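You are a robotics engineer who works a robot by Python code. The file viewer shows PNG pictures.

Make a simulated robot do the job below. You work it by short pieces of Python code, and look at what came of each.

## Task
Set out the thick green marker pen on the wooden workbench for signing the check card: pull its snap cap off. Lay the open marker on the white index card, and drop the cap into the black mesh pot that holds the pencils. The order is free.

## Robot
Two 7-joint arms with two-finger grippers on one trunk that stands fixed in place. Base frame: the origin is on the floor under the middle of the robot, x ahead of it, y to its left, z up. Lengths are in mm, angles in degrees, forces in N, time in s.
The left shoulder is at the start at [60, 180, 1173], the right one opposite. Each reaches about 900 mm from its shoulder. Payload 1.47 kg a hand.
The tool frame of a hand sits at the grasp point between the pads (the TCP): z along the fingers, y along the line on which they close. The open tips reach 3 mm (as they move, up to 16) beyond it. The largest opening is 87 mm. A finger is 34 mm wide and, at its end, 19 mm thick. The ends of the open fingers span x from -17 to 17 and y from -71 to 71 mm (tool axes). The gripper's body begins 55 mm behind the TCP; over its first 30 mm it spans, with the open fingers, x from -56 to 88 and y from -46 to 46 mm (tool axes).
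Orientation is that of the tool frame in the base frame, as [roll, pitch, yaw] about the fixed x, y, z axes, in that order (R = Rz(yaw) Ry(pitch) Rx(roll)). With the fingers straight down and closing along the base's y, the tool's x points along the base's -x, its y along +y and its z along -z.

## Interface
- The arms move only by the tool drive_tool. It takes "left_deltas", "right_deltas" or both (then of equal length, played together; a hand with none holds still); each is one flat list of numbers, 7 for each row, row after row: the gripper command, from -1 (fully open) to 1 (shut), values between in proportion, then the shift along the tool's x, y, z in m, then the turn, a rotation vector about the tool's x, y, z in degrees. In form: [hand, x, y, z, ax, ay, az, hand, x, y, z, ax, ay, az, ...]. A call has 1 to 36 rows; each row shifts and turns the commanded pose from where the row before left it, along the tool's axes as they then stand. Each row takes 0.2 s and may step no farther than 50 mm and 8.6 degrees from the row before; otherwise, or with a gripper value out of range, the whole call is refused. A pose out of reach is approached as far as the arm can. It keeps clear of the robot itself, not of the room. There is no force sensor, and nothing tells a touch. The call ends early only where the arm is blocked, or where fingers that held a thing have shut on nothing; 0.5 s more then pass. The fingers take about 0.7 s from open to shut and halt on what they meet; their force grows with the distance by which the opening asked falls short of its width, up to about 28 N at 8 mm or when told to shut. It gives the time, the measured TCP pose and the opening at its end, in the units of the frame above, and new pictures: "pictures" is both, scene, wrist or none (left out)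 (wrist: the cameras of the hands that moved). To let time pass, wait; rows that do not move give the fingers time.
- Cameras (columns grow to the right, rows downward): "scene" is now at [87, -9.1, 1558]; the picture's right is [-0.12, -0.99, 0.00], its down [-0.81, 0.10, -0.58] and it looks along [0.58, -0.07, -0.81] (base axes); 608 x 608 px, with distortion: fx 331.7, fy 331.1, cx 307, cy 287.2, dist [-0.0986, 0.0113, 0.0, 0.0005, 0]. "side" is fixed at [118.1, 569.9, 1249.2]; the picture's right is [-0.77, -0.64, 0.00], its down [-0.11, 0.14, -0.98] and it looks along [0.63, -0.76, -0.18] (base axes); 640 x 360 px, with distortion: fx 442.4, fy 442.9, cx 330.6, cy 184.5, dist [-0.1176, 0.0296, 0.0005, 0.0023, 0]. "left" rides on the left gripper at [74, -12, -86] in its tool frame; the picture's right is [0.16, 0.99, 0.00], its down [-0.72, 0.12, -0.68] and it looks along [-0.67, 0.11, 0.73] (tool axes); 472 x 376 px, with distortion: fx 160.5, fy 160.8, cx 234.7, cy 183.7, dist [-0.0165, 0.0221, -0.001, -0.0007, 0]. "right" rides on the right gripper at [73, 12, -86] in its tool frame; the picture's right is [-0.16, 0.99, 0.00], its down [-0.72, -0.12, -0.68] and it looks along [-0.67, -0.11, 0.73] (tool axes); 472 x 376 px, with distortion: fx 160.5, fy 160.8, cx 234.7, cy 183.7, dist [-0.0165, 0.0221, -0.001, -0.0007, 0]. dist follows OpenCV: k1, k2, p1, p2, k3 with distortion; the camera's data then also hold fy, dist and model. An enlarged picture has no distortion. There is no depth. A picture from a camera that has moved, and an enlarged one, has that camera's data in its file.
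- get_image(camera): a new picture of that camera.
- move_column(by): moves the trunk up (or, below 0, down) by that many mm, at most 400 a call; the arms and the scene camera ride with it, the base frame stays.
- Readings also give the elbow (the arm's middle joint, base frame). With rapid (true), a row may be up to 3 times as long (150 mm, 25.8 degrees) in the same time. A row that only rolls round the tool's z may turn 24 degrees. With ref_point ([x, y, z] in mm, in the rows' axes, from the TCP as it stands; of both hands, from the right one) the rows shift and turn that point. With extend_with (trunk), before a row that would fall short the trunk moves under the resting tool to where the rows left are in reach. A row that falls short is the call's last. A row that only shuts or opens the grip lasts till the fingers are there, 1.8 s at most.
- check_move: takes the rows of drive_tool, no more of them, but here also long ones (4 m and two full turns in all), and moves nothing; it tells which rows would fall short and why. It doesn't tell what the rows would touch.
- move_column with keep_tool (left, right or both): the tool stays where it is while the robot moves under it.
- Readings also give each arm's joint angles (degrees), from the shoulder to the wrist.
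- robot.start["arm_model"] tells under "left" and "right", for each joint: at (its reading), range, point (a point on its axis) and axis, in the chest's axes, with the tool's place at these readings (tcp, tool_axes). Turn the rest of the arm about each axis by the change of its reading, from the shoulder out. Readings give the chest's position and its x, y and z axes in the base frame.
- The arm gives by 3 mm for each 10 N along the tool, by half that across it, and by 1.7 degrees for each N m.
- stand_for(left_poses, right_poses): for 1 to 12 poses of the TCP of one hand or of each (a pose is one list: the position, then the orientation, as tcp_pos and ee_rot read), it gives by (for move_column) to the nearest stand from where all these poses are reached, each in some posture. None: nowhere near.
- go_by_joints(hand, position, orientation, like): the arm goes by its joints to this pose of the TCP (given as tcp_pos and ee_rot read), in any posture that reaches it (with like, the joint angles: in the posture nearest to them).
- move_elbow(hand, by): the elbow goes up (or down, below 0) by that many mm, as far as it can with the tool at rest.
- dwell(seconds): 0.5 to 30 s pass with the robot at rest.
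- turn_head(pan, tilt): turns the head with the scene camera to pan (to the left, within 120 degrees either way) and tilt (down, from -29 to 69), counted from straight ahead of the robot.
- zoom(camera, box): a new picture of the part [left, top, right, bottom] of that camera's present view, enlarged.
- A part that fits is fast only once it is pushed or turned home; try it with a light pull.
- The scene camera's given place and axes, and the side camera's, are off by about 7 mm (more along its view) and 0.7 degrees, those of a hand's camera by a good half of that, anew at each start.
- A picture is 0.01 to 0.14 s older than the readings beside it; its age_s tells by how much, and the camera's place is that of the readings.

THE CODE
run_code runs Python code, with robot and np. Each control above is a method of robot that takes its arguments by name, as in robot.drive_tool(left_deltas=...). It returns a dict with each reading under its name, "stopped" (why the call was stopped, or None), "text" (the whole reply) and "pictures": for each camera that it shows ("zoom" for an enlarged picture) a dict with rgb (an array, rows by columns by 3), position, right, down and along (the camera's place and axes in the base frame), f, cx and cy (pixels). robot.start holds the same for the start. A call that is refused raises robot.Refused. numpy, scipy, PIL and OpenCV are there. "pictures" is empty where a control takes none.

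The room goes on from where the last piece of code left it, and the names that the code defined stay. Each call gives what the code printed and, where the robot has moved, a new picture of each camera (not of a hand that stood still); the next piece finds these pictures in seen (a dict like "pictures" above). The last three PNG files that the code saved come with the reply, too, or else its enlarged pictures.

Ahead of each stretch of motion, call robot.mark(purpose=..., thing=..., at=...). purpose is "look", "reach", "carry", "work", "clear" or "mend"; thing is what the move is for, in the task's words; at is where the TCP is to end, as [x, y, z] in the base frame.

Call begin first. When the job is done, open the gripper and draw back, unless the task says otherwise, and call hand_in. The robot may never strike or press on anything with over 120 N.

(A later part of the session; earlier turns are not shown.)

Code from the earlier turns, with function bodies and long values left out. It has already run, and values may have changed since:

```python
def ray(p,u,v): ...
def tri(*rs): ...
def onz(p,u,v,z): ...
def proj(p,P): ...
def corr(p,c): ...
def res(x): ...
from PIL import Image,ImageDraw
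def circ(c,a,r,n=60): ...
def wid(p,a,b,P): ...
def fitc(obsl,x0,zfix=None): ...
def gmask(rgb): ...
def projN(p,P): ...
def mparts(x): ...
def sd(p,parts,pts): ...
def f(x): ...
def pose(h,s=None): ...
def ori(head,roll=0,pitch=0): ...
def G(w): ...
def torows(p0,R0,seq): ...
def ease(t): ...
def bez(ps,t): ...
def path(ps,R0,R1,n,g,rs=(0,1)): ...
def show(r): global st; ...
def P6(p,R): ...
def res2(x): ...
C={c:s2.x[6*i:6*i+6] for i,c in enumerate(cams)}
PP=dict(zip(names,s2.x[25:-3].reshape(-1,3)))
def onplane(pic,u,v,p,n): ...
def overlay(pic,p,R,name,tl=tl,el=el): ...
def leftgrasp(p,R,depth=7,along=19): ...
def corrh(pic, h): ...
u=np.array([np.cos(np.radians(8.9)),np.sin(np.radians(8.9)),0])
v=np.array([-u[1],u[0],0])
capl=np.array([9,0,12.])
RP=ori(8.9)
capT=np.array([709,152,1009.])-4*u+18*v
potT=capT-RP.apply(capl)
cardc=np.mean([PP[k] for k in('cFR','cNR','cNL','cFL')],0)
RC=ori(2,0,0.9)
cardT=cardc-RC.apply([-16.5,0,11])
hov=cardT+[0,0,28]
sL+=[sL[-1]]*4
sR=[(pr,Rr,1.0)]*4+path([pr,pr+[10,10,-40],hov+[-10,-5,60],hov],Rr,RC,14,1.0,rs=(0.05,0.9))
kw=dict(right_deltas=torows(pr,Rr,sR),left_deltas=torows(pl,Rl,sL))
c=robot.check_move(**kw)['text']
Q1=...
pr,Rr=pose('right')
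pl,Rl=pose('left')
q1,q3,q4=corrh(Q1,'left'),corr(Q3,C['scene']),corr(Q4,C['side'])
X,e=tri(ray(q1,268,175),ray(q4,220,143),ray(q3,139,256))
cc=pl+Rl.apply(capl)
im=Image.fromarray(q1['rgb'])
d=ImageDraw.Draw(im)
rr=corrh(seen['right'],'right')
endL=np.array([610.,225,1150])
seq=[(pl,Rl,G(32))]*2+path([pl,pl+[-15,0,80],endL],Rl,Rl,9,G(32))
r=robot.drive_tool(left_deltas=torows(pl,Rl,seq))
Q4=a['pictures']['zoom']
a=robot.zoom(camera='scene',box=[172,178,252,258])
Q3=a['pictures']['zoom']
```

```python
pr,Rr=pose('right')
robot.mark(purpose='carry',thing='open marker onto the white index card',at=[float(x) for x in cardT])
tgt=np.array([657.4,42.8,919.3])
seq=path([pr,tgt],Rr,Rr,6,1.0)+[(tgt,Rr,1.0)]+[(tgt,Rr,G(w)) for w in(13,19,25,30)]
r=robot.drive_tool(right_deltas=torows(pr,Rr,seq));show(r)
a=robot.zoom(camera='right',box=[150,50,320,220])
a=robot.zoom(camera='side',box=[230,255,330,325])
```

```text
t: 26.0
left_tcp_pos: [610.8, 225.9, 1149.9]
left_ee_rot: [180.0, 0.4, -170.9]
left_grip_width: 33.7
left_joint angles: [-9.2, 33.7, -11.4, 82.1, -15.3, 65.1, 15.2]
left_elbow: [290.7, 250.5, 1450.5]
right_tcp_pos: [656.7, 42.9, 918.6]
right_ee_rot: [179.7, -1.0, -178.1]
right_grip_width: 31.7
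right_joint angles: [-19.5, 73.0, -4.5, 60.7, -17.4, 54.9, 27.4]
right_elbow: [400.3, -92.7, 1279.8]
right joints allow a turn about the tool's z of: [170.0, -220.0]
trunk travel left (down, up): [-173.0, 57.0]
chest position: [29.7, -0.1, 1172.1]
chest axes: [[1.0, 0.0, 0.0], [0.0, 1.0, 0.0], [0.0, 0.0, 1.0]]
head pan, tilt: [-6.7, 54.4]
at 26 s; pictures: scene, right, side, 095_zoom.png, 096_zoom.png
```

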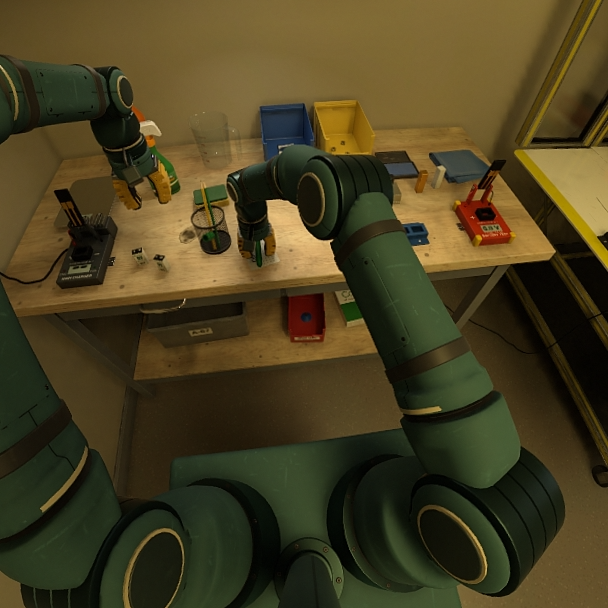

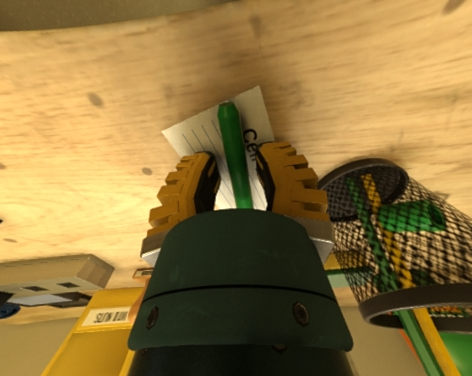

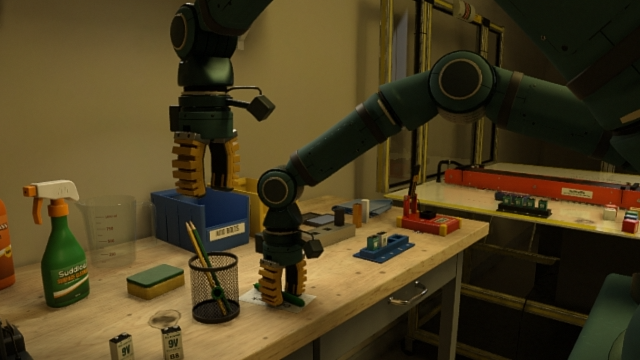

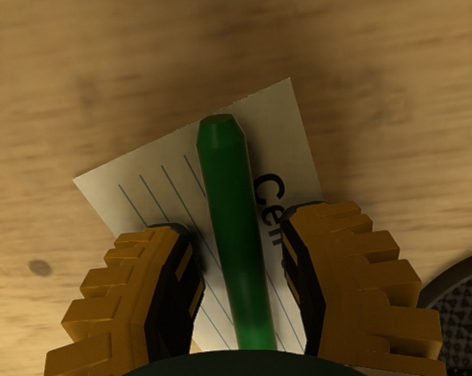

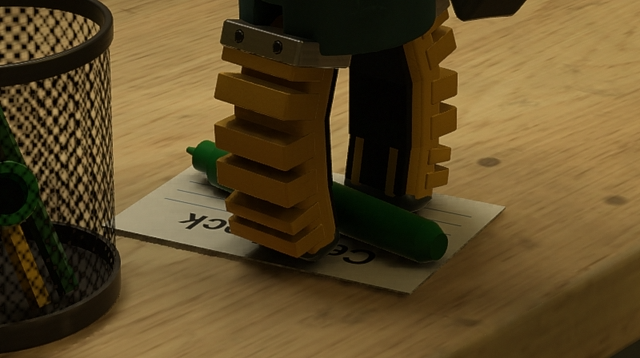

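```python
pr,Rr=pose('right');pl,Rl=pose('left')
endR=np.array([580.,-80,1120])
robot.mark(purpose='clear',thing='open marker',at=[float(x) for x in endR])
sR=path([pr,pr+[0,0,70],pr+[0,0,140],endR],Rr,Rr,12,lambda t:G(30+57*np.clip((t-.35)/.45,0,1)))
sL=[(pl,Rl,min(g,G(32))) for _,_,g in sR]
r=robot.drive_tool(right_deltas=torows(pr,Rr,sR),left_deltas=torows(pl,Rl,sL));show(r)
a=robot.zoom(camera='scene',box=[180,175,295,290])
a=robot.zoom(camera='side',box=[165,205,335,330])
```

```text
t: 28.9
left_tcp_pos: [610.7, 225.8, 1148.4]
left_ee_rot: [180.0, 0.3, -170.9]
left_grip_width: 87.3
left_joint angles: [-9.1, 33.7, -11.4, 82.1, -15.2, 65.2, 15.1]
left_elbow: [292.3, 248.1, 1448.2]
right_tcp_pos: [580.4, -79.4, 1121.0]
right_ee_rot: [179.7, -1.1, -178.0]
right_grip_width: 86.7
right_joint angles: [-19.0, 37.2, -5.8, 89.2, -17.6, 60.9, 22.1]
right_elbow: [297.7, -198.9, 1453.0]
left joints allow a turn about the tool's z of: [210.0, -210.0]
right joints allow a turn about the tool's z of: [210.0, -220.0]
trunk travel left (down, up): [-173.0, 57.0]
chest position: [29.8, -0.0, 1172.1]
chest axes: [[1.0, 0.0, -0.0001], [0.0, 1.0, -0.0001], [0.0001, 0.0001, 1.0]]
head pan, tilt: [-6.7, 54.4]
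at 29 s; pictures: scene, right, left, side, 099_zoom.png, 100_zoom.png
```

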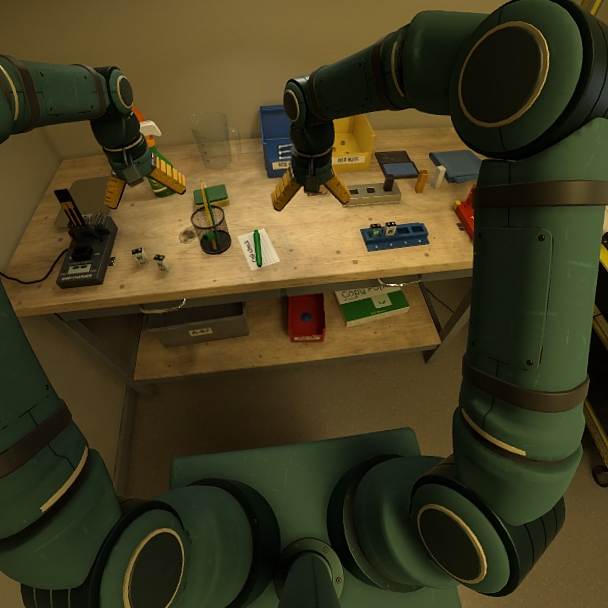

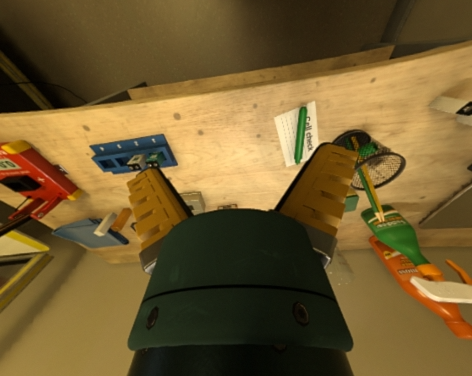

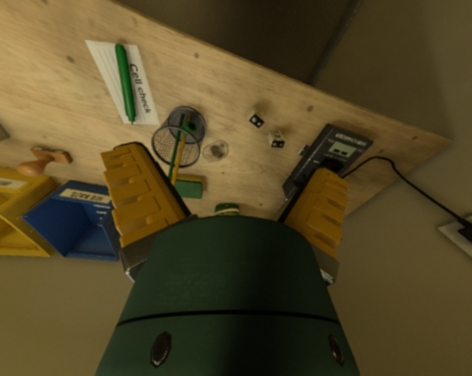

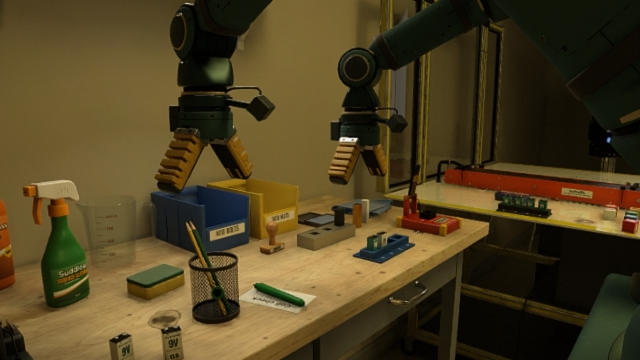

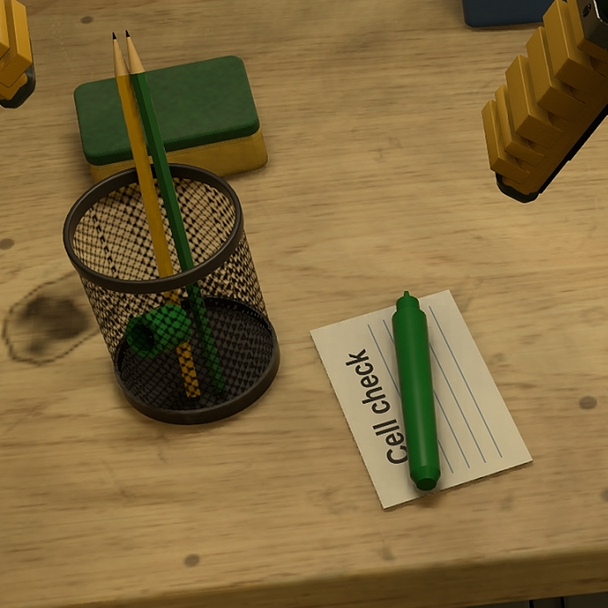

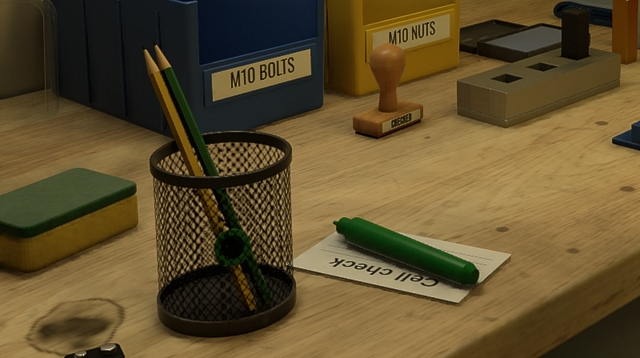

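Request:
hand_in()

```text
Handed in.
```

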